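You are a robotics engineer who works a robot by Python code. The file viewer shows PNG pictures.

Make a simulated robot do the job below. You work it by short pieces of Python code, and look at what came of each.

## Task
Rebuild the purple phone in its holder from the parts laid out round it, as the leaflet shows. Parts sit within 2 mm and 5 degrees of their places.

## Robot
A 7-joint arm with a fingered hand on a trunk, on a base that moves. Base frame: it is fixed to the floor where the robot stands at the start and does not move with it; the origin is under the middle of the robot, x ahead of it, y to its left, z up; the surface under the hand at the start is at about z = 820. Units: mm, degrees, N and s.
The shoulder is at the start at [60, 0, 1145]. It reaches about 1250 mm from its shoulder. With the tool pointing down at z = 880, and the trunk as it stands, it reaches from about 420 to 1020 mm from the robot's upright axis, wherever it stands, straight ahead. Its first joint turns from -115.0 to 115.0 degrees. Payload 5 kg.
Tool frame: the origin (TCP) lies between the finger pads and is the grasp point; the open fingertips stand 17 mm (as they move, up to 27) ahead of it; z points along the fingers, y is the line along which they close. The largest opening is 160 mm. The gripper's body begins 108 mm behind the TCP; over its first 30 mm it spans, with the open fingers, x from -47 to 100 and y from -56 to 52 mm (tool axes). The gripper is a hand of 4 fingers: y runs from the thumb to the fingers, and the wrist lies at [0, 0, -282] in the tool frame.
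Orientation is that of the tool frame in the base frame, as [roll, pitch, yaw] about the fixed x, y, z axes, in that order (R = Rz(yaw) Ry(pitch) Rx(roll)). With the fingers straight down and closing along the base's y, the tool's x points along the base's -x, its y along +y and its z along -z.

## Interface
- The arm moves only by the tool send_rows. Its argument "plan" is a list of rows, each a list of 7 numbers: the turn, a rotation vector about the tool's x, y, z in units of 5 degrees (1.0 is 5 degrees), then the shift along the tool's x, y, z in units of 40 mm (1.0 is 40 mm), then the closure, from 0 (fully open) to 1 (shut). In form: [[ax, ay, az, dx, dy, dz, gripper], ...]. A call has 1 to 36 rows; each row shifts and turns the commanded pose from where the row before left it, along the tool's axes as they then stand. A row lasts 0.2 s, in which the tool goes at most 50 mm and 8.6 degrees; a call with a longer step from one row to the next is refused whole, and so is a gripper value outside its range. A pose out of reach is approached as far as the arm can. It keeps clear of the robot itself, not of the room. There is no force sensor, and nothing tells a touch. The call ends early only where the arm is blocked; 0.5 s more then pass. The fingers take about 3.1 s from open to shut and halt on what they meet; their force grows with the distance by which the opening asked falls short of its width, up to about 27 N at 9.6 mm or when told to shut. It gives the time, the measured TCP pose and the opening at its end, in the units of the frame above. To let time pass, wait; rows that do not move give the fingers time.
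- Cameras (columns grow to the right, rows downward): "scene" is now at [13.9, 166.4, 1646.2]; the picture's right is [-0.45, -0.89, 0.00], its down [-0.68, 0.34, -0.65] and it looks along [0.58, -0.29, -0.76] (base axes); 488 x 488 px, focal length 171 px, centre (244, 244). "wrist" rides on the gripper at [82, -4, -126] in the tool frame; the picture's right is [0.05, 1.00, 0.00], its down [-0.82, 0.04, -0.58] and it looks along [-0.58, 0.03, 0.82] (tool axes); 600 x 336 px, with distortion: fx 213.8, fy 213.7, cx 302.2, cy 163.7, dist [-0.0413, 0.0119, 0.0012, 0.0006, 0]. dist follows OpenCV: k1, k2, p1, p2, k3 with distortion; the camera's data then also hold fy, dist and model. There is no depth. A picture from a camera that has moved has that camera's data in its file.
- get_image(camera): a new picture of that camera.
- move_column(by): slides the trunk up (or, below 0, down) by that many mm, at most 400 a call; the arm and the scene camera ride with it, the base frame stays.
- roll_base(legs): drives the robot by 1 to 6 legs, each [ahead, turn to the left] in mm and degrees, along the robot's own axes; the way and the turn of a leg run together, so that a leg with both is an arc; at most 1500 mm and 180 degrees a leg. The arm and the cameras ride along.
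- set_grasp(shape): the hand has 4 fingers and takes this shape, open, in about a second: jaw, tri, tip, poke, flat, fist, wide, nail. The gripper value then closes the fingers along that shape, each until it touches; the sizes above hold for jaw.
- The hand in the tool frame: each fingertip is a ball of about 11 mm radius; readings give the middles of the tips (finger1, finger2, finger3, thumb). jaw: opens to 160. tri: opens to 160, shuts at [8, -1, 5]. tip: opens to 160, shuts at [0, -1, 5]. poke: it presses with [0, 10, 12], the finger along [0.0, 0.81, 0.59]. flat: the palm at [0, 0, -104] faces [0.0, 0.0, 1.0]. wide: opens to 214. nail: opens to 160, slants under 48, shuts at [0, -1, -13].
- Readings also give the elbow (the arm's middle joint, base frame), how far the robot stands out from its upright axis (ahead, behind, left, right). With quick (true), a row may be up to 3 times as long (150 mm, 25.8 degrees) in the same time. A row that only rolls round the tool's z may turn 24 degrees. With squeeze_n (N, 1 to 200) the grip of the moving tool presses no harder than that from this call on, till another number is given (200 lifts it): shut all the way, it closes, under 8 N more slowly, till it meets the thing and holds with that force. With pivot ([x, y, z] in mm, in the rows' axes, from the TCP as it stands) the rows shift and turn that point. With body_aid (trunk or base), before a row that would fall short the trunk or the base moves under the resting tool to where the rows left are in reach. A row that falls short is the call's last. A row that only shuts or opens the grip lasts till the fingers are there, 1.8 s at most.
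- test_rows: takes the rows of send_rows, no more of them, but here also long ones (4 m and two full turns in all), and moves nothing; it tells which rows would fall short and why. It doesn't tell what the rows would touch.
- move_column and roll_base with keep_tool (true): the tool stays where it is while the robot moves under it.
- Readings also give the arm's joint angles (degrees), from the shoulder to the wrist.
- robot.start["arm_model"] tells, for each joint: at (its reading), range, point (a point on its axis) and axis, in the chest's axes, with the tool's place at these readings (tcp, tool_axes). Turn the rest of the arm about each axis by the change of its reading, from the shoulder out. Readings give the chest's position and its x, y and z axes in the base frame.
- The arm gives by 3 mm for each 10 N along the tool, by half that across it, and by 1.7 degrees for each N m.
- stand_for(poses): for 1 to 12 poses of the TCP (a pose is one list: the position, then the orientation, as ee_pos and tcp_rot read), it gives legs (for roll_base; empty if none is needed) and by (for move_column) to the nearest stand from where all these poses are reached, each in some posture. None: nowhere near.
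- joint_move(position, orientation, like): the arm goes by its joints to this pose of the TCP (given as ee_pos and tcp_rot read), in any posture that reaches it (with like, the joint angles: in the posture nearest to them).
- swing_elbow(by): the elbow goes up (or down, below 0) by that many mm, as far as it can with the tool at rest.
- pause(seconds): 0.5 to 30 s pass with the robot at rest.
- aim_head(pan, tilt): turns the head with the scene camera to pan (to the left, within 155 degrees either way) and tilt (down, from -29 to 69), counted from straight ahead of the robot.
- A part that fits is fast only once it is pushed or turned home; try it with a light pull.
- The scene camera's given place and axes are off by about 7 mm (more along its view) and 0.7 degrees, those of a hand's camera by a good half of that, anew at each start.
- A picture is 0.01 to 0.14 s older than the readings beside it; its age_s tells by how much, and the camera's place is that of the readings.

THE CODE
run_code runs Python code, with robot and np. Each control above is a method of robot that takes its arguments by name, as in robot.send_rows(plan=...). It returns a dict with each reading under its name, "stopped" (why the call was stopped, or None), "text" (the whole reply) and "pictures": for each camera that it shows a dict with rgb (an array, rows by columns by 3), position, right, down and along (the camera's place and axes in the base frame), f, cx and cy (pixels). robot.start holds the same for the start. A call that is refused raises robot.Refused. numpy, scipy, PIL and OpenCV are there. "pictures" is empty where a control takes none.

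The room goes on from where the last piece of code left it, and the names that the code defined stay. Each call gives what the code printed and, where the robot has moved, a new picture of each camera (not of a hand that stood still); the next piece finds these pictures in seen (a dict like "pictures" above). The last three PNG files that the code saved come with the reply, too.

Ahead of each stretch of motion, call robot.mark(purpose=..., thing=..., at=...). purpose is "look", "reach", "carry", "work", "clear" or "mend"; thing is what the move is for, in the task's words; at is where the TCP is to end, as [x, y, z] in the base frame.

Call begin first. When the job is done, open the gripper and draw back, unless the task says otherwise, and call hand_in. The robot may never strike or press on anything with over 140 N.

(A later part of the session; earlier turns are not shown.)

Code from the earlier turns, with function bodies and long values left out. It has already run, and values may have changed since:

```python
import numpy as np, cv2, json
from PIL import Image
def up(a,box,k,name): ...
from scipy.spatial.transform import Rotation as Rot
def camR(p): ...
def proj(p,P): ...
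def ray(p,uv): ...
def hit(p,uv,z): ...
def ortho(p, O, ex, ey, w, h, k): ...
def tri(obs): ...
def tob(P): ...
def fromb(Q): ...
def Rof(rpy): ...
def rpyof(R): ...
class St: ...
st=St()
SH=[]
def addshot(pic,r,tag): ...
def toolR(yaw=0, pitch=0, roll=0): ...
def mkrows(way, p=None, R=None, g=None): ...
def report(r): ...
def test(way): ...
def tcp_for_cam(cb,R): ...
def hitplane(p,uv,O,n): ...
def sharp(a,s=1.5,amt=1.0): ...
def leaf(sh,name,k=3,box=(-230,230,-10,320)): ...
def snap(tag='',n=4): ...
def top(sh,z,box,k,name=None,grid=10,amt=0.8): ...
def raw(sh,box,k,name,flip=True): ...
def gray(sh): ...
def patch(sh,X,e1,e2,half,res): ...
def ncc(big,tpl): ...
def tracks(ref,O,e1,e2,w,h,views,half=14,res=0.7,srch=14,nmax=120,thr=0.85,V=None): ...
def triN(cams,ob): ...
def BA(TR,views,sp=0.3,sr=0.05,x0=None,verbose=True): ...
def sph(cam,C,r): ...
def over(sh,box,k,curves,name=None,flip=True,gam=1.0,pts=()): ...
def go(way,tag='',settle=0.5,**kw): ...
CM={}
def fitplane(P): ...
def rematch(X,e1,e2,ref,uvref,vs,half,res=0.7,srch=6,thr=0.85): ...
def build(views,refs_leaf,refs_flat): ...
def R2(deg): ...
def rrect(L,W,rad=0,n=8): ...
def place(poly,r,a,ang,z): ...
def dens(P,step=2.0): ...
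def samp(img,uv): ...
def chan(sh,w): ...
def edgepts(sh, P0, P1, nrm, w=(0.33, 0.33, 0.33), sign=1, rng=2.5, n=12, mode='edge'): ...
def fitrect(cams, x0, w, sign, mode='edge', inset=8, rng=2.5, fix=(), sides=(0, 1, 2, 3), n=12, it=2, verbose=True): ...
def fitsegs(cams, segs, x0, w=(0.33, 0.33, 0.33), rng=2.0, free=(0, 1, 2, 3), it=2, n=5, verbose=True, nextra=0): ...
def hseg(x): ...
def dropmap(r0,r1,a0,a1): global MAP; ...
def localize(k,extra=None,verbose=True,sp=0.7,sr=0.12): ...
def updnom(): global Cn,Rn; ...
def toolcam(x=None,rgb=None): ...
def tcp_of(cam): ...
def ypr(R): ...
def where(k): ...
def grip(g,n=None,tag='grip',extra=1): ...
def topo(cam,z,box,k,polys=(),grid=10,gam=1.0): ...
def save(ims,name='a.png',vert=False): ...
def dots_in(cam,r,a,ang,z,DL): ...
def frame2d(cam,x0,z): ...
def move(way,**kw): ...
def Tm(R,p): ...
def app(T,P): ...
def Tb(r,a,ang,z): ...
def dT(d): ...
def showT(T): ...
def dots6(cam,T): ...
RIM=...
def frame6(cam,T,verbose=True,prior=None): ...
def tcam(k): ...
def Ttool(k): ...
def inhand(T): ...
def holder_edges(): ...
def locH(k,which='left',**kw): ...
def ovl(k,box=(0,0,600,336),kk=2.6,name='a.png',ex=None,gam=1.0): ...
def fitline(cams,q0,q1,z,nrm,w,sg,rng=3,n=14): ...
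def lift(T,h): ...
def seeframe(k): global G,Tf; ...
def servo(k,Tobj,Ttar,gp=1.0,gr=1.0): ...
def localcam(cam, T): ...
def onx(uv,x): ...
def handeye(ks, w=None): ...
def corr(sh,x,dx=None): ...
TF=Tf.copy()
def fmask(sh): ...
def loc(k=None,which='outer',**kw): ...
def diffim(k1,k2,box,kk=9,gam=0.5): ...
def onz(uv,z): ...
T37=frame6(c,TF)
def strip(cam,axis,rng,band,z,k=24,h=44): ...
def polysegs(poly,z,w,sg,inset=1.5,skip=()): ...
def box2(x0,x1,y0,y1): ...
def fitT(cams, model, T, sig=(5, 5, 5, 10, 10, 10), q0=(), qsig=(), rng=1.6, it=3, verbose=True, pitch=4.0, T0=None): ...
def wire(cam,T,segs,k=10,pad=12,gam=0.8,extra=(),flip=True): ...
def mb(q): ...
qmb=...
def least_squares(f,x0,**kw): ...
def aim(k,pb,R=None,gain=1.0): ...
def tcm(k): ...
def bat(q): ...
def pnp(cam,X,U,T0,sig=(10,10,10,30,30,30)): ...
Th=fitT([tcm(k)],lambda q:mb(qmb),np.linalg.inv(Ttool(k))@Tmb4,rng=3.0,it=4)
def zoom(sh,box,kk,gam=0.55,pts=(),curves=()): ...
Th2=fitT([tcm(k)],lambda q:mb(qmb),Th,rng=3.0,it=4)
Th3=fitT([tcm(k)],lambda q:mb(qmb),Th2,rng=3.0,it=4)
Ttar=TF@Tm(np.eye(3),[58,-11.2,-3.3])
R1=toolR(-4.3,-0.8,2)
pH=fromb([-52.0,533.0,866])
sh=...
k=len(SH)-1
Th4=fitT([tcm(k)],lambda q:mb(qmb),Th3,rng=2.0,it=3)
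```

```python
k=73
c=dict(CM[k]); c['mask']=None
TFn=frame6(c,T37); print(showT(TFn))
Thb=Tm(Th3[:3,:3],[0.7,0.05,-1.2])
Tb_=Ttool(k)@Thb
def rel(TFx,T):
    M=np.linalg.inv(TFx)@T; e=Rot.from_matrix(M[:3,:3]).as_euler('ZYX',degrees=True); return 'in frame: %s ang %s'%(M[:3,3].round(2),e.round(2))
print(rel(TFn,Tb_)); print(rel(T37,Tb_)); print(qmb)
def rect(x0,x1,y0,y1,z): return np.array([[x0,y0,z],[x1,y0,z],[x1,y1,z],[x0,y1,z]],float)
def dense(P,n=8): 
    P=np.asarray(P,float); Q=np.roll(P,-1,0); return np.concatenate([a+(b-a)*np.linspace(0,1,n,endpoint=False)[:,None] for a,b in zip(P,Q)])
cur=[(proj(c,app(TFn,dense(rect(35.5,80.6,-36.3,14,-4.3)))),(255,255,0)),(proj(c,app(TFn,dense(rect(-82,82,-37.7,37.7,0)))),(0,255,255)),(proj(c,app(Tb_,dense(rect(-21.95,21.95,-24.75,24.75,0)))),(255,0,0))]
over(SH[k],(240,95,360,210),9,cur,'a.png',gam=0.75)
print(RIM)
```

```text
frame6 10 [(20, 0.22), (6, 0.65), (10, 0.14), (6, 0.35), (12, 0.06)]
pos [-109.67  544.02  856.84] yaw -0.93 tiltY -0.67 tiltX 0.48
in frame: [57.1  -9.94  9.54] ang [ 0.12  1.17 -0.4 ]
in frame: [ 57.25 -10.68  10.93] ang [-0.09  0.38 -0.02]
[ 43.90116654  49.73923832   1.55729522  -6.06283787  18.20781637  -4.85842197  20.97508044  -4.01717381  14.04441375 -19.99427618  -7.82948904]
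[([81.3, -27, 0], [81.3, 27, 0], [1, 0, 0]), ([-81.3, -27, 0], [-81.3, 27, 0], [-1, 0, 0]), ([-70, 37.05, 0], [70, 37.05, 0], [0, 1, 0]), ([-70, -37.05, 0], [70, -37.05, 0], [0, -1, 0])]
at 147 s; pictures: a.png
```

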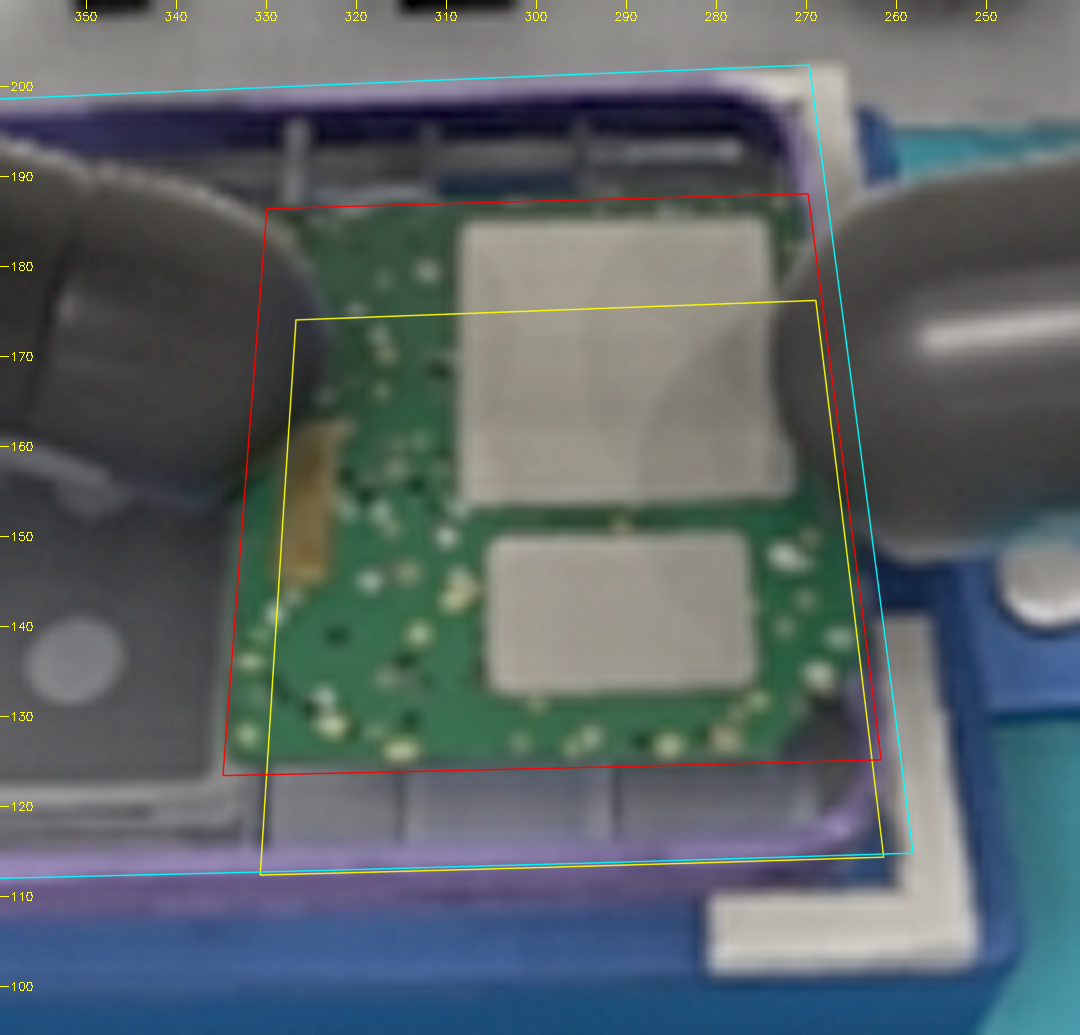

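```python
sh=go([(st.p+fromb([0.7,-0.6,-7.3]),toolR(-4.3,-0.8,0.4),None,2.5)],'mb low')
k=len(SH)-1; print(st.last['fingertips']); loc(k,'outer')
Th5=fitT([tcm(k)],lambda q:mb(qmb),Th3,rng=2.0,it=3); print(inhand(Th5))
c=dict(CM[k]); c['mask']=None
TFn=frame6(c,T37); print(showT(TFn))
Tb_=Ttool(k)@Thb
print(rel(TFn,Tb_)); print(rel(T37,Tb_))
cur=[(proj(c,app(T37,dense(rect(35.5,80.6,-36.3,14,-4.3)))),(255,255,0)),(proj(c,app(T37,dense(rect(-82,82,-37.7,37.7,0)))),(0,255,255)),(proj(c,app(Tb_,dense(rect(-21.95,21.95,-24.75,24.75,0)))),(255,0,0))]
over(SH[k],(240,95,360,215),9,cur,'a.png',gam=0.75)
raw(sh,(240,95,360,215),9,'b.png')
```

```text
t 148.7 stopped None | bench [-49.3 532.2 859.1] err(b) [ 2.  -0.2  0.4] rot err [ 0.1 -0.1 -0. ] open 29.9 j [30.7, 29.7, 7.6, 130.5, -9.7, 20.9, -74.2]
shot 74 mb low
[[30.0, 116.6, -9.2], [0.0, 24.3, -12.2], [-29.9, 117.1, -9.3], [-0.1, -28.7, -14.4]]
loc 74 [ 0.9  -0.1  -0.27  0.16 -0.1   0.08] +- [0.16 0.18 0.14 0.04 0.04 0.02] n 22 leaf 4 med 0.24 edges 190 0.08
TCP(vision) [-51.57 533.37 858.54] [-4.4  -0.82  0.26] | cmd [-51.3 532.4 858.7] [-4.3 -0.8  0.4] | diff [-0.27  0.97 -0.16] | read-vis [ 2.31 -1.13  0.56]
fitT n 49 med 0.18 sd [0.06 0.23 0.34 0.29 0.68 0.26] q [] 
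in tool: pos [ 1.38  0.05 -2.16] ang [-86.12  -2.15   0.29]
frame6 9 [(18, 0.27), (4, 0.89), (6, 0.85), (10, 0.21), (11, 0.29)]
pos [-109.83  544.2   856.46] yaw -0.99 tiltY -0.38 tiltX 0.54
in frame: [ 58.37 -10.48   3.  ] ang [ 0.48 -0.85 -0.51]
in frame: [ 58.47 -11.06   3.71] ang [ 0.2  -1.35 -0.09]
at 149 s; pictures: scene, wrist, a.png, b.png
```

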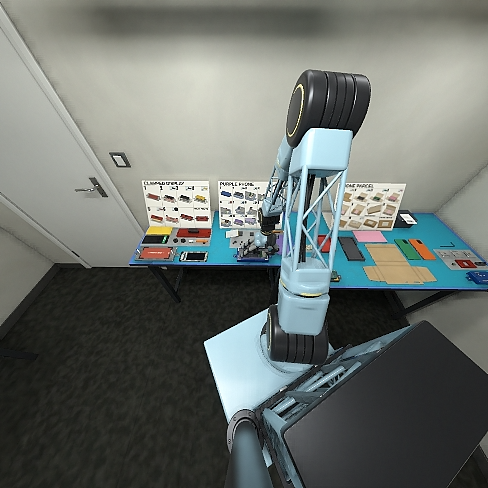

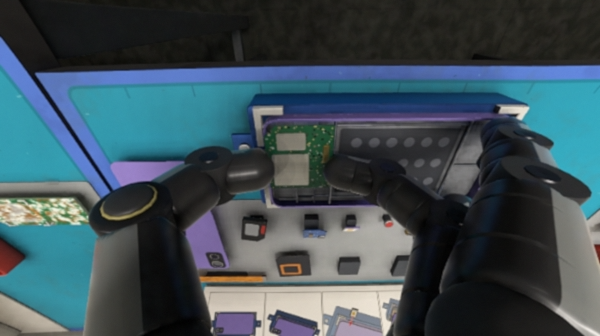

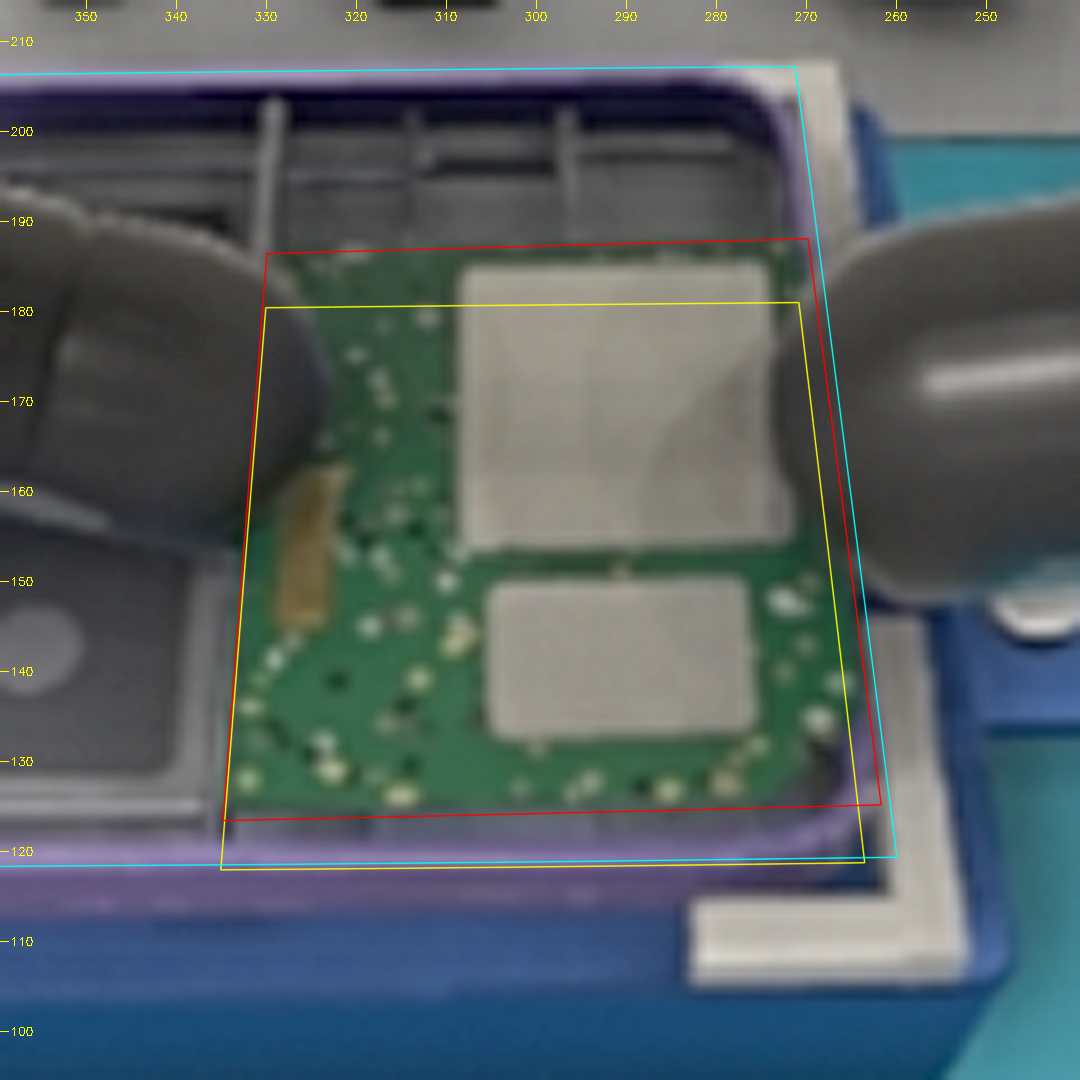

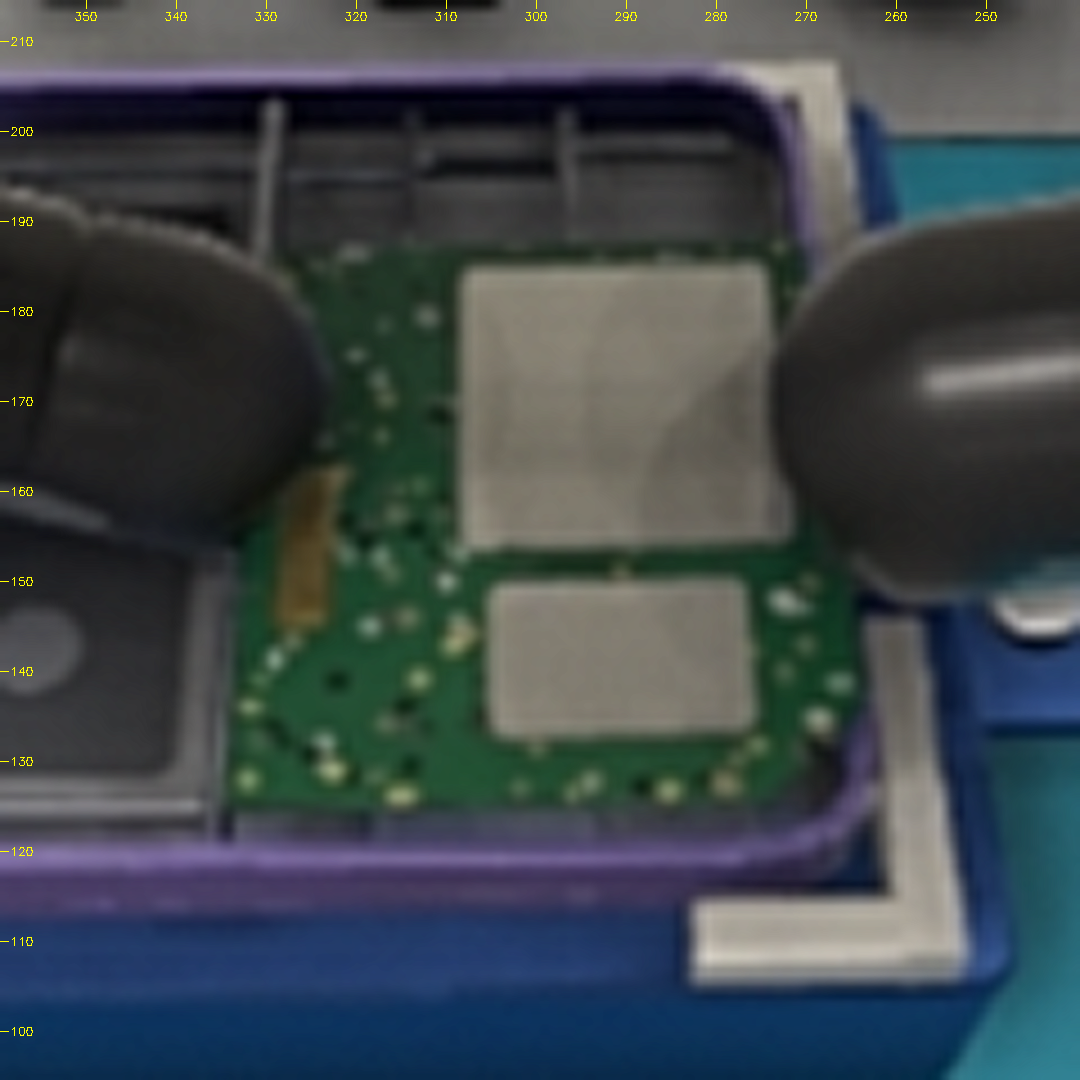

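```python
sh=go([(st.p+fromb([-0.9,0,-0.7]),toolR(-4.5,-0.8,0.4),None,2.5)],'mb low2')
k=len(SH)-1; loc(k,'outer')
c=dict(CM[k]); c['mask']=None
TFn=frame6(c,T37); print(showT(TFn))
Tb_=Ttool(k)@Thb
print(rel(TFn,Tb_)); print(rel(T37,Tb_))
raw(sh,(240,95,360,215),9,'b.png')
```

```text
t 149.9 stopped None | bench [-51.1 532.3 857.2] err(b) [ 1.1 -0.1 -0.8] rot err [ 0.1 -0.1 -0.2] open 29.9 j [30.5, 29.8, 7.6, 130.5, -9.7, 20.8, -74.1]
shot 75 mb low2
loc 75 [ 0.85  0.49  0.02  0.22 -0.01  0.09] +- [0.16 0.18 0.14 0.04 0.04 0.02] n 22 leaf 4 med 0.24 edges 192 0.09
TCP(vision) [-52.96 533.47 857.79] [-4.4  -0.85  0.28] | cmd [-52.2 532.4 858. ] [-4.5 -0.8  0.4] | diff [-0.76  1.07 -0.21] | read-vis [ 1.87 -1.14 -0.59]
frame6 9 [(18, 0.66), (3, 0.1), (8, 0.88), (9, 0.08), (11, 0.18)]
pos [-109.29  543.64  857.69] yaw -1.15 tiltY -0.48 tiltX 0.02
in frame: [56.44 -9.72  0.84] ang [ 0.63 -0.73 -0.03]
in frame: [ 57.07 -10.98   2.97] ang [ 0.19 -1.33 -0.12]
at 150 s; pictures: scene, wrist, b.png
```

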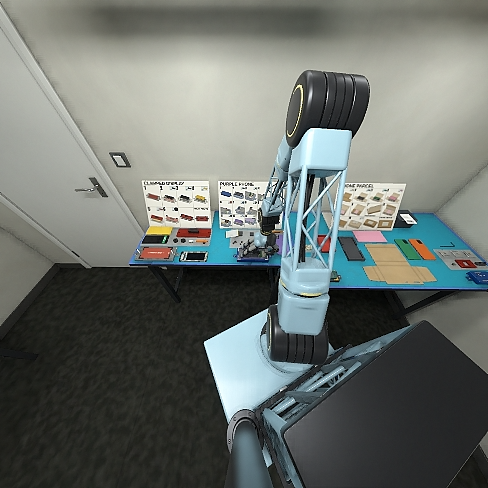

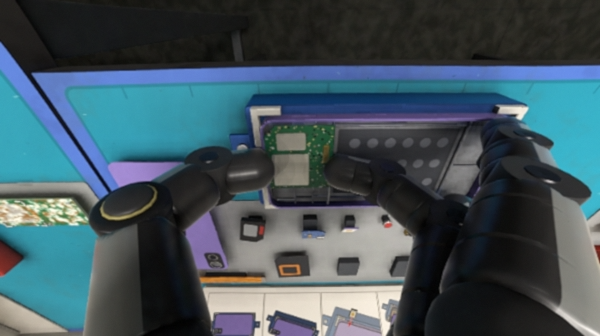

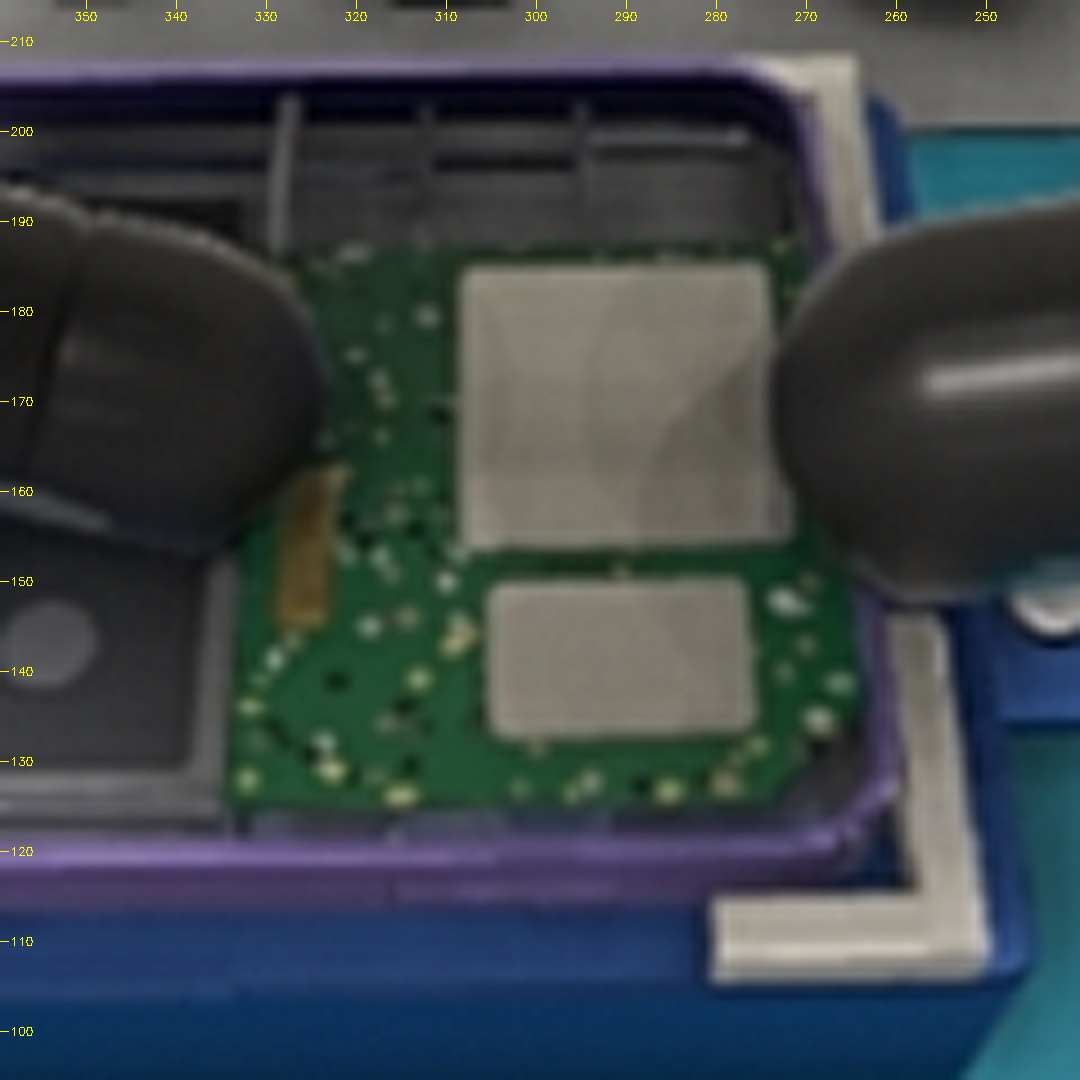

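```python
p=st.p+fromb([0.4,0,0])
sh=go([(p,None,None,2),(p,None,None,2),(p,None,None,2),(p,None,0.70,2)],'mb release')
k=len(SH)-1; loc(k,'outer'); print(st.last['fingertips'])
raw(sh,(240,95,360,215),9,'b.png')
Tm0=T37@Tm(np.eye(3),[57.6,-11,-3.0])
Tm1=fitT([CM[k]],lambda q:mb(qmb),Tm0,rng=2.5,it=4); print(rel(T37,Tm1))
```

```text
t 151.9 stopped None | bench [-51.  532.4 857.2] err(b) [ 0.8 -0.  -0.8] rot err [ 0.1 -0.1 -0.2] open 48.2 j [30.5, 29.8, 7.6, 130.5, -9.7, 20.8, -74.1]
shot 76 mb release
loc 76 [ 0.8   0.36  0.14  0.19 -0.01  0.09] +- [0.16 0.2  0.16 0.04 0.04 0.02] n 22 leaf 4 med 0.27 edges 201 0.1
TCP(vision) [-52.9  533.5  857.66] [-4.4  -0.82  0.27] | cmd [-51.8 532.4 858. ] [-4.5 -0.8  0.4] | diff [-1.1   1.1  -0.34] | read-vis [ 1.9  -1.13 -0.46]
[[29.4, 122.2, -12.8], [0.0, 33.8, -12.4], [-29.7, 124.3, -15.1], [0.0, -36.8, -14.8]]
fitT n 65 med 0.36 sd [0.05 0.16 0.26 0.27 0.49 0.19] q [] 
in frame: [ 58.08 -12.79   1.59] ang [ 0.36  0.38 -3.68]
at 152 s; pictures: scene, wrist, b.png
```

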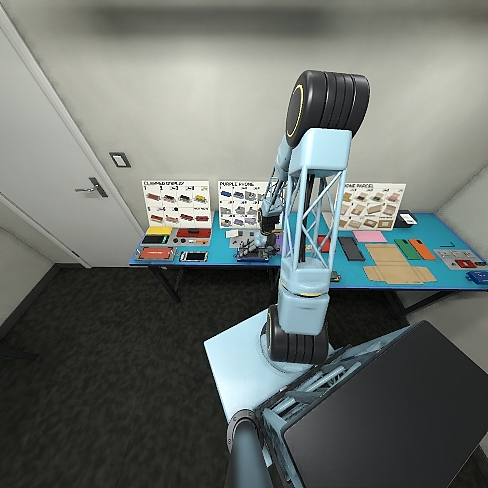

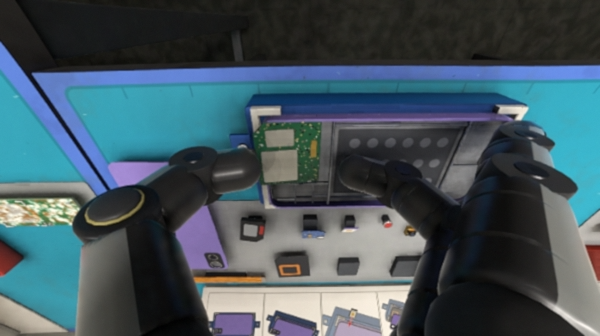

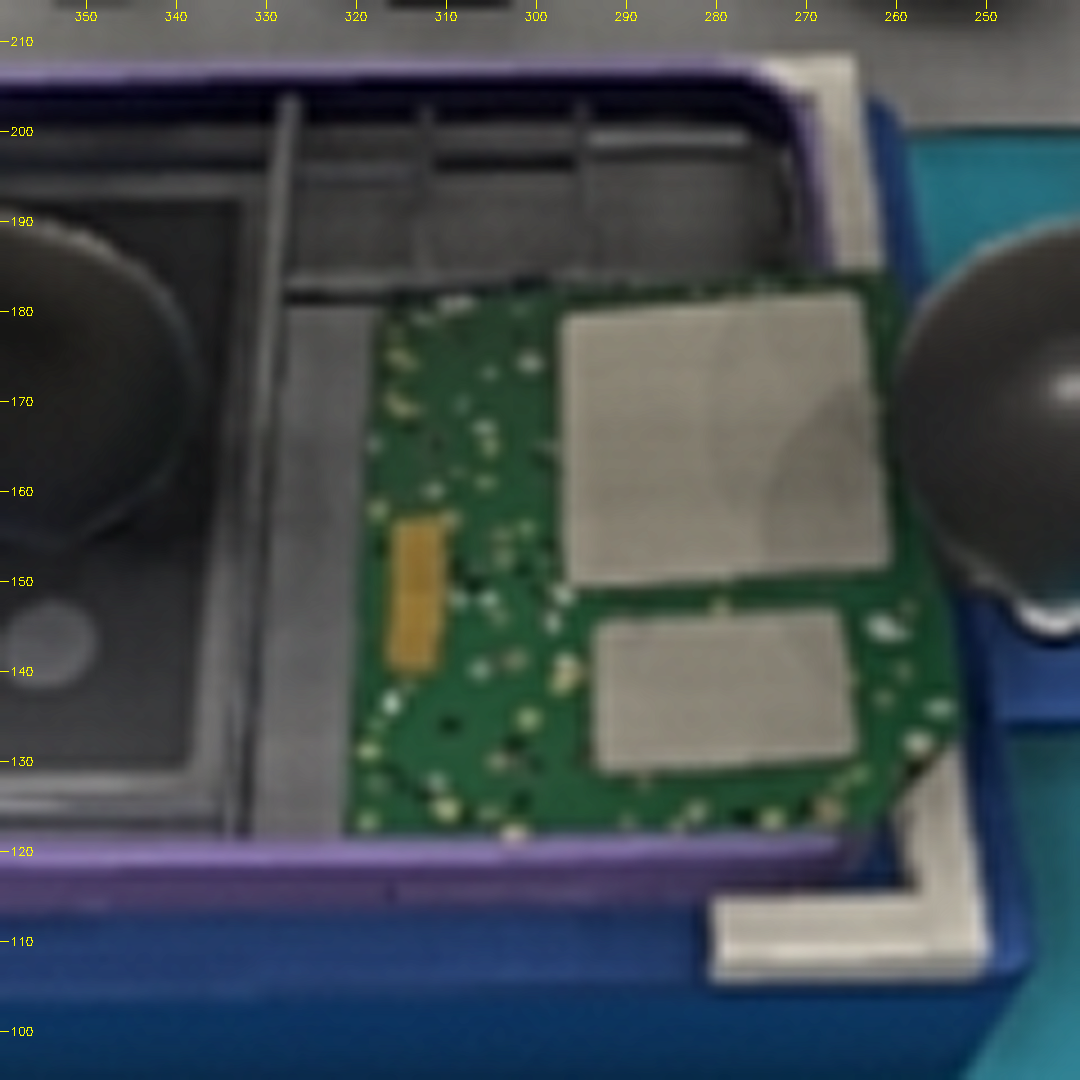

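```python
k=76
Tm0=T37@Tm(Rot.from_euler('y',-8,degrees=True).as_matrix(),[64.5,-11,0.0])
Tm1=fitT([CM[k]],lambda q:mb(qmb),Tm0,rng=2.5,it=4,verbose=2); print(rel(T37,Tm1))
M=np.linalg.inv(T37)@Tm1
print(app(M,rect(-21.95,21.95,-24.75,24.75,0)).round(2))
print('tool in frame', (np.linalg.inv(T37)@Ttool(k))[:3,3])
print(inhand(np.linalg.inv(Ttool(k))@Tm1))
c=CM[k]
cur=[(proj(c,app(Tm1,np.array([s[0],s[1]]))),(255,0,0)) for s in mb(qmb)]
over(SH[k],(235,105,345,200),10,cur,'a.png',gam=0.6)
over(SH[k],(235,135,275,190),18,[],'b.png',gam=0.5)
```

```text
fitT n 56 med 0.18 sd [0.07 0.23 0.39 0.36 0.53 0.19] q [] [(0, 0, -0.2), (0, 1, 0.1), (0, 2, -0.5), (0, 3, 0.1), (0, 4, -0.0), (0, 5, 0.3), (0, 7, -0.1), (0, 8, 0.1), (0, 9, 0.4), (0, 10, 0.7), (0, 11, -0.4), (0, 12, -0.0)]
in frame: [64.87 -9.56 -3.89] ang [-0.72 -2.51  1.02]
[[ 42.65 -34.03  -5.29]
 [ 86.5  -34.58  -3.37]
 [ 87.09  14.91  -2.48]
 [ 43.23  15.46  -4.4 ]]
tool in frame [ 57.22243247 -10.27099075   1.62126577]
in tool: pos [-1.29 -7.6   5.47] ang [-87.07  -2.71   1.93]
at 152 s; pictures: a.png, b.png
```

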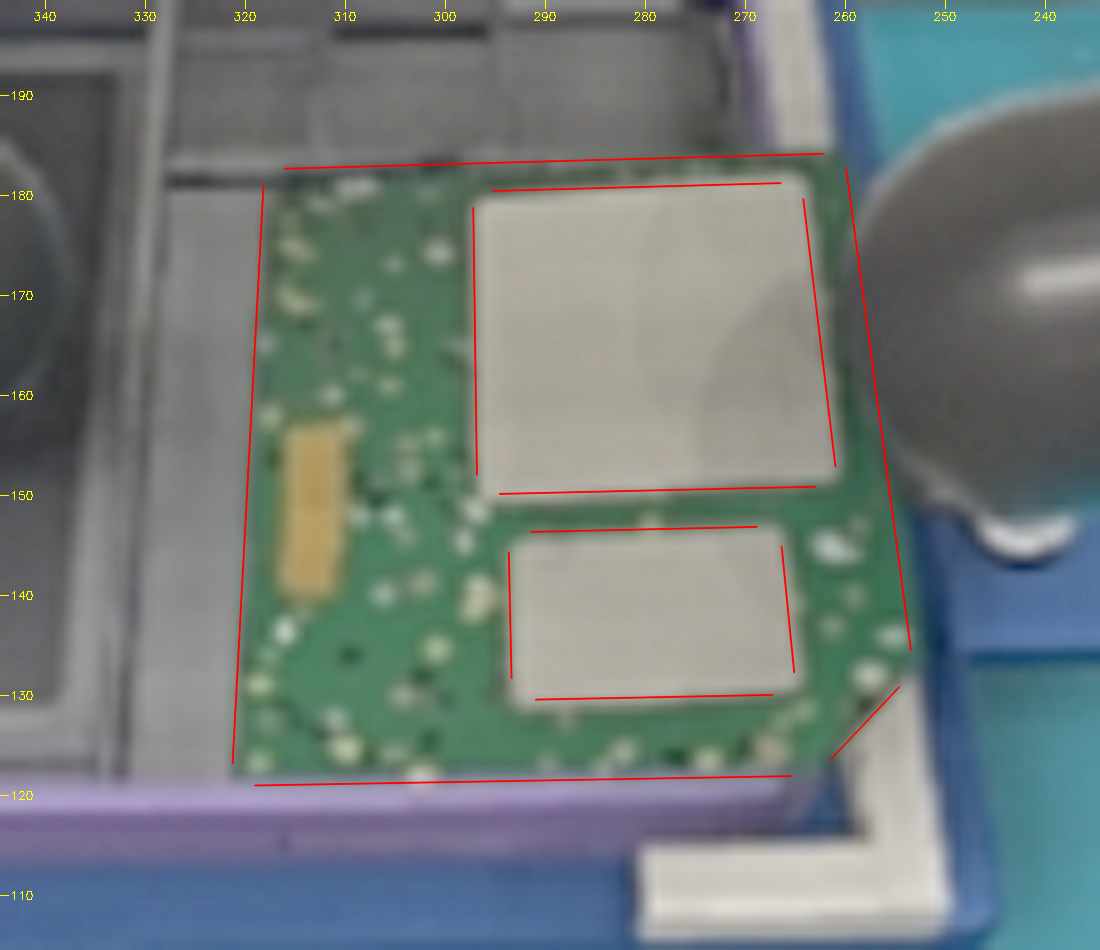

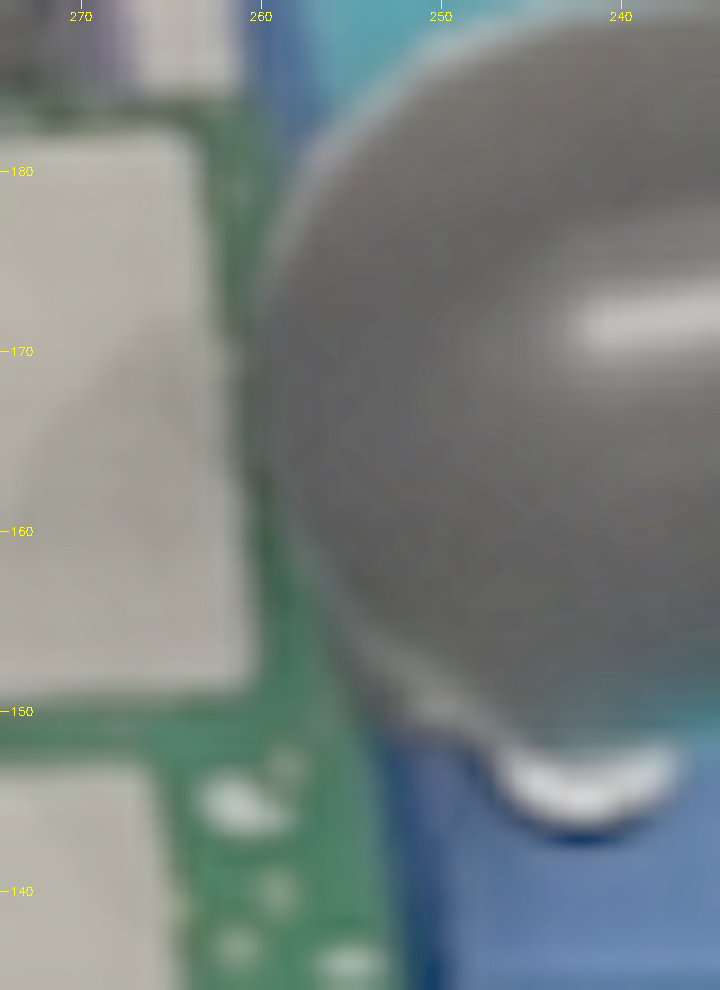

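```python
def shifted(S,d): return [(a+d,b+d,n,sg,w) for a,b,n,sg,w in S]
S=mb(qmb); S=[s for i,s in enumerate(S) if i not in (0,3)]
for th0 in (-5,-8,-11):
    T0=T37@Tm(Rot.from_euler('y',th0,degrees=True).as_matrix(),[42.6,-11,-3.3])
    T1=fitT([CM[k]],lambda q:shifted(S,np.array([21.95,0,0])),T0,sig=(5,5,0.15,0.7,10,5),rng=1.5,it=4,verbose=2)
    Tm1=T1@Tm(np.eye(3),[21.95,0,0]); print(rel(T37,Tm1))
    M=np.linalg.inv(T37)@Tm1; print(app(M,rect(-21.95,21.95,-24.75,24.75,0)).round(2).tolist())
cur=[(proj(c,app(Tm1,np.array([s[0],s[1]]))),(255,0,0)) for s in mb(qmb)]
over(SH[k],(235,105,345,200),10,cur,'a.png',gam=0.6)
```

```text
fitT n 40 med 0.11 sd [0.05 0.24 0.14 0.35 0.71 0.19] q [] [(0, 0, -1.0), (0, 1, 1.4), (0, 2, -0.0), (0, 3, 0.1), (0, 5, -0.0), (0, 6, -0.0), (0, 7, -0.2), (0, 8, -0.3), (0, 9, -0.1), (0, 10, 0.0)]
in frame: [ 64.81 -11.92  -0.76] ang [-0.57 -6.8  -0.6 ]
[[42.74, -36.45, -3.1], [86.33, -36.89, 2.09], [86.89, 12.61, 1.58], [43.3, 13.04, -3.62]]
fitT n 40 med 0.11 sd [0.05 0.24 0.14 0.35 0.71 0.19] q [] [(0, 0, -1.0), (0, 1, 1.4), (0, 2, -0.0), (0, 3, 0.1), (0, 5, -0.0), (0, 6, -0.0), (0, 7, -0.2), (0, 8, -0.3), (0, 9, -0.1), (0, 10, 0.0)]
in frame: [ 64.81 -11.94  -0.74] ang [-0.57 -6.81 -0.61]
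[[42.74, -36.47, -3.08], [86.33, -36.9, 2.13], [86.88, 12.59, 1.6], [43.3, 13.02, -3.6]]
fitT n 40 med 0.12 sd [0.05 0.24 0.14 0.35 0.71 0.19] q [] [(0, 0, -1.0), (0, 1, 1.4), (0, 2, -0.0), (0, 3, 0.1), (0, 5, -0.0), (0, 6, -0.0), (0, 7, -0.2), (0, 8, -0.3), (0, 9, -0.1), (0, 10, 0.0)]
in frame: [ 64.81 -11.96  -0.71] ang [-0.57 -6.83 -0.63]
[[42.74, -36.49, -3.05], [86.33, -36.92, 2.16], [86.88, 12.58, 1.63], [43.3, 13.01, -3.59]]
at 152 s; pictures: a.png
```

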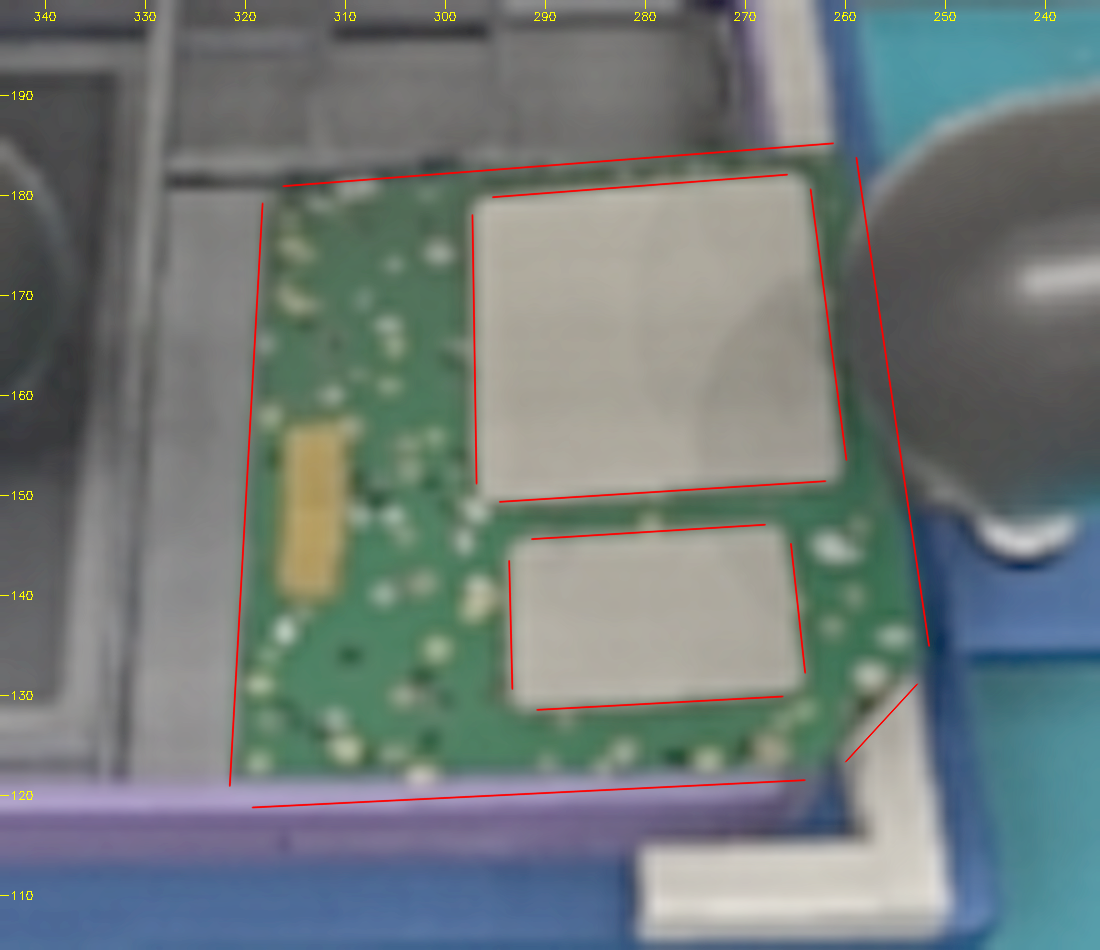

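```python
robot.mark(purpose='mend',thing='main board',at=[float(x) for x in st.p+fromb([-9,0,1])])
p0=st.p.copy()
sh=go([(p0+fromb([0.5,0,-0.9]),None,None,2),(p0+fromb([4.0,0,-0.9]),None,None,2),(p0+fromb([4.0,0,1.2]),None,None,2.5)],'nail out',settle=0.5)
k=len(SH)-1; loc(k,'outer'); print('tool in frame', (np.linalg.inv(T37)@Ttool(k))[:3,3])
T1=fitT([CM[k]],lambda q:shifted(S,np.array([21.95,0,0])),T1,sig=(5,5,0.15,0.7,10,5),rng=2,it=4); Tm1=T1@Tm(np.eye(3),[21.95,0,0]); print(rel(T37,Tm1))
raw(sh,(235,105,345,200),10,'a.png')
```

```text
t 153.6 stopped None | bench [-46.3 531.3 856.8] err(b) [ 1.5 -1.1 -2.4] rot err [ 0.1 -0.1 -0.2] open 48.2 j [31.0, 29.7, 7.7, 130.5, -9.7, 20.9, -74.5]
shot 77 nail out
loc 77 [ 1.19 -0.05  1.13  0.12 -0.01  0.1 ] +- [0.15 0.18 0.14 0.04 0.04 0.02] n 23 leaf 5 med 0.17 edges 193 0.06
TCP(vision) [-48.94 533.69 858.49] [-4.39 -0.7   0.34] | cmd [-47.8 532.4 859.2] [-4.5 -0.8  0.4] | diff [-1.14  1.29 -0.71] | read-vis [ 2.63 -2.44 -1.69]
tool in frame [ 61.18496789 -10.03107011   2.46010559]
fitT n 47 med 0.11 sd [0.05 0.24 0.14 0.33 0.67 0.18] q [] 
in frame: [ 64.9  -11.89  -1.01] ang [-0.5  -6.38 -0.58]
at 154 s; pictures: scene, wrist, a.png
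```

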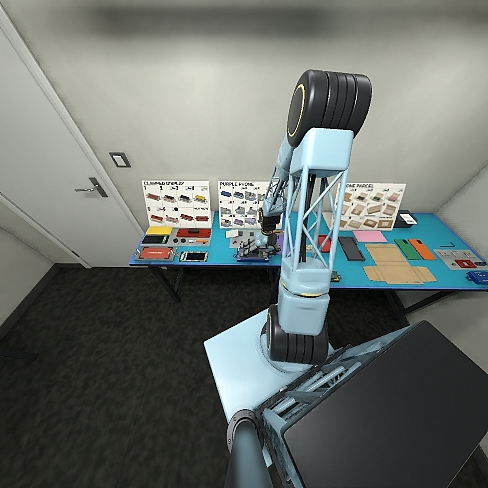

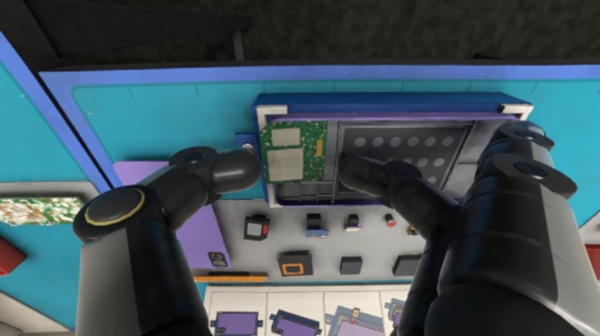

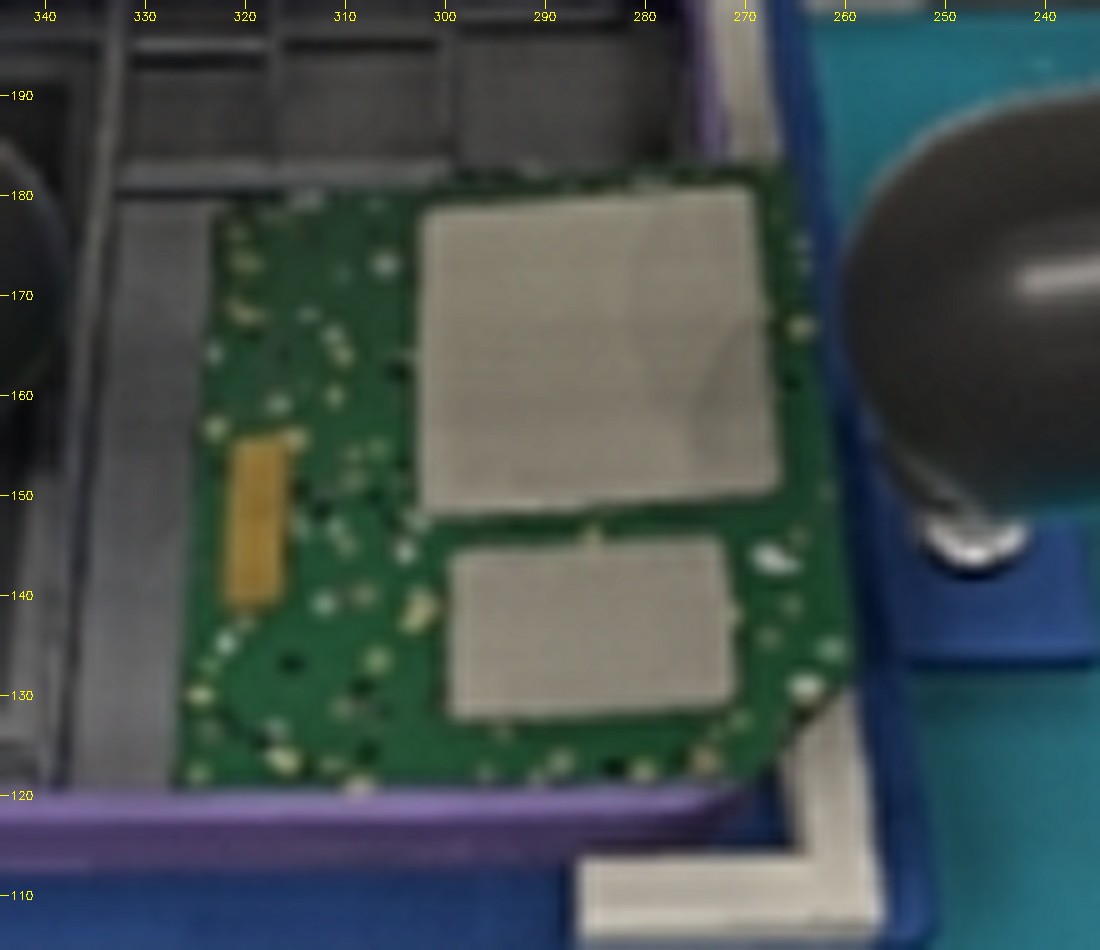

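```python
p0=st.p.copy()
sh=go([(p0+fromb([-12.5,0.6,0]),None,None,1.8)],'push mb',settle=0.5)
k=len(SH)-1; loc(k,'outer'); print('tool in frame', (np.linalg.inv(T37)@Ttool(k))[:3,3])
T0=T37@Tm(np.eye(3),[36.5,-11.5,-3.3])
T1=fitT([CM[k]],lambda q:shifted(S,np.array([21.95,0,0])),T0,sig=(5,5,0.3,1,10,5),rng=2,it=4,verbose=2); Tm1=T1@Tm(np.eye(3),[21.95,0,0]); print(rel(T37,Tm1))
raw(sh,(225,105,335,200),10,'a.png')
```

```text
t 156.0 stopped None | bench [-58.6 532.7 857.9] err(b) [ 1.7 -0.3 -1.3] rot err [ 0.1 -0.1 -0.2] open 48.2 j [29.5, 29.8, 7.6, 130.2, -9.6, 21.1, -73.1]
shot 78 push mb
loc 78 [ 0.73 -0.7   0.56  0.08 -0.06  0.09] +- [0.16 0.19 0.15 0.04 0.04 0.02] n 25 leaf 5 med 0.15 edges 191 0.04
TCP(vision) [-61.91 534.68 858.77] [-4.41 -0.7   0.23] | cmd [-60.3 533.  859.2] [-4.5 -0.8  0.4] | diff [-1.61  1.68 -0.43] | read-vis [ 3.35 -1.94 -0.87]
tool in frame [48.19940104 -9.20407398  2.71059592]
fitT n 37 med 0.24 sd [0.06 0.34 0.24 0.5  1.   0.24] q [] [(0, 0, 0.3), (0, 1, 1.3), (0, 2, 0.1), (0, 3, 0.2), (0, 5, 0.1), (0, 6, -1.3), (0, 7, -0.8), (0, 8, 0.7), (0, 9, 0.5), (0, 10, 0.8)]
in frame: [ 57.06 -13.21  -0.14] ang [ 0.31 -7.14 -0.89]
at 156 s; pictures: scene, wrist, a.png
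```

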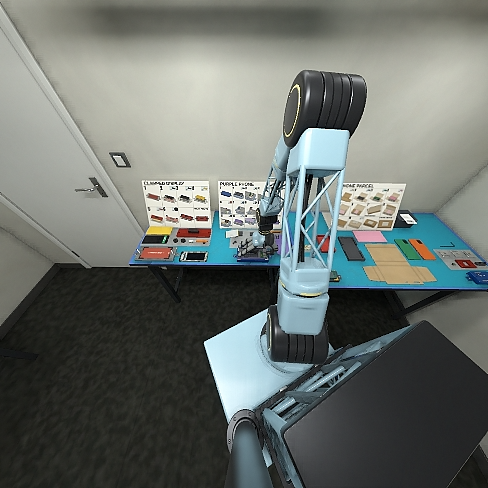

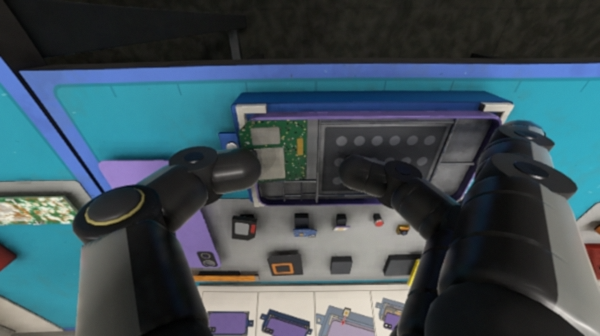

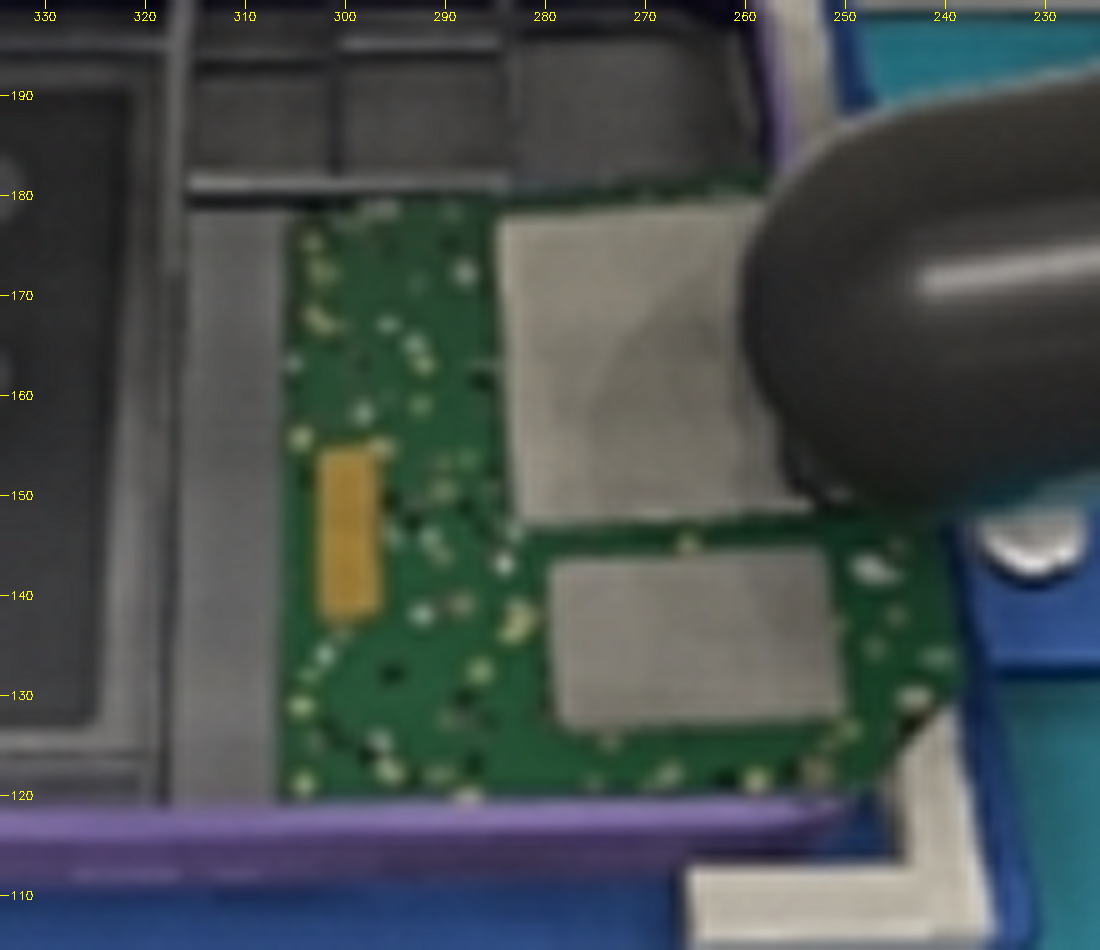

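```python
p0=st.p.copy()
sh=go([(p0+fromb([0,0,-2.9]),None,None,1.5),(p0+fromb([0,0,-2.9]),None,None,1.5),(p0+fromb([-7.5,0.3,-3.1]),None,None,1.5)],'drag mb',settle=0.5)
k=len(SH)-1; loc(k,'outer'); print('tool in frame', (np.linalg.inv(T37)@Ttool(k))[:3,3]); print(st.last['fingertips'])
raw(sh,(215,105,325,200),10,'a.png')
```

```text
t 158.5 stopped None | bench [-67.1 532.8 855.3] err(b) [ 0.7 -0.5 -0.8] rot err [ 0.2 -0.1 -0.2] open 48.2 j [28.4, 30.2, 7.4, 130.2, -9.6, 20.7, -72.2]
shot 79 drag mb
loc 79 [ 0.64 -0.19  0.75  0.08 -0.05  0.12] +- [0.16 0.18 0.15 0.04 0.04 0.02] n 22 leaf 4 med 0.19 edges 202 0.08
TCP(vision) [-69.17 534.25 855.24] [-4.39 -0.82  0.27] | cmd [-67.8 533.3 856.1] [-4.5 -0.8  0.4] | diff [-1.37  0.95 -0.86] | read-vis [ 2.11 -1.5   0.06]
tool in frame [40.9522283  -9.72830145 -0.82731095]
[[29.4, 122.2, -12.8], [0.0, 33.8, -12.4], [-29.7, 124.3, -15.1], [0.1, -38.1, -13.4]]
at 159 s; pictures: scene, wrist, a.png
```

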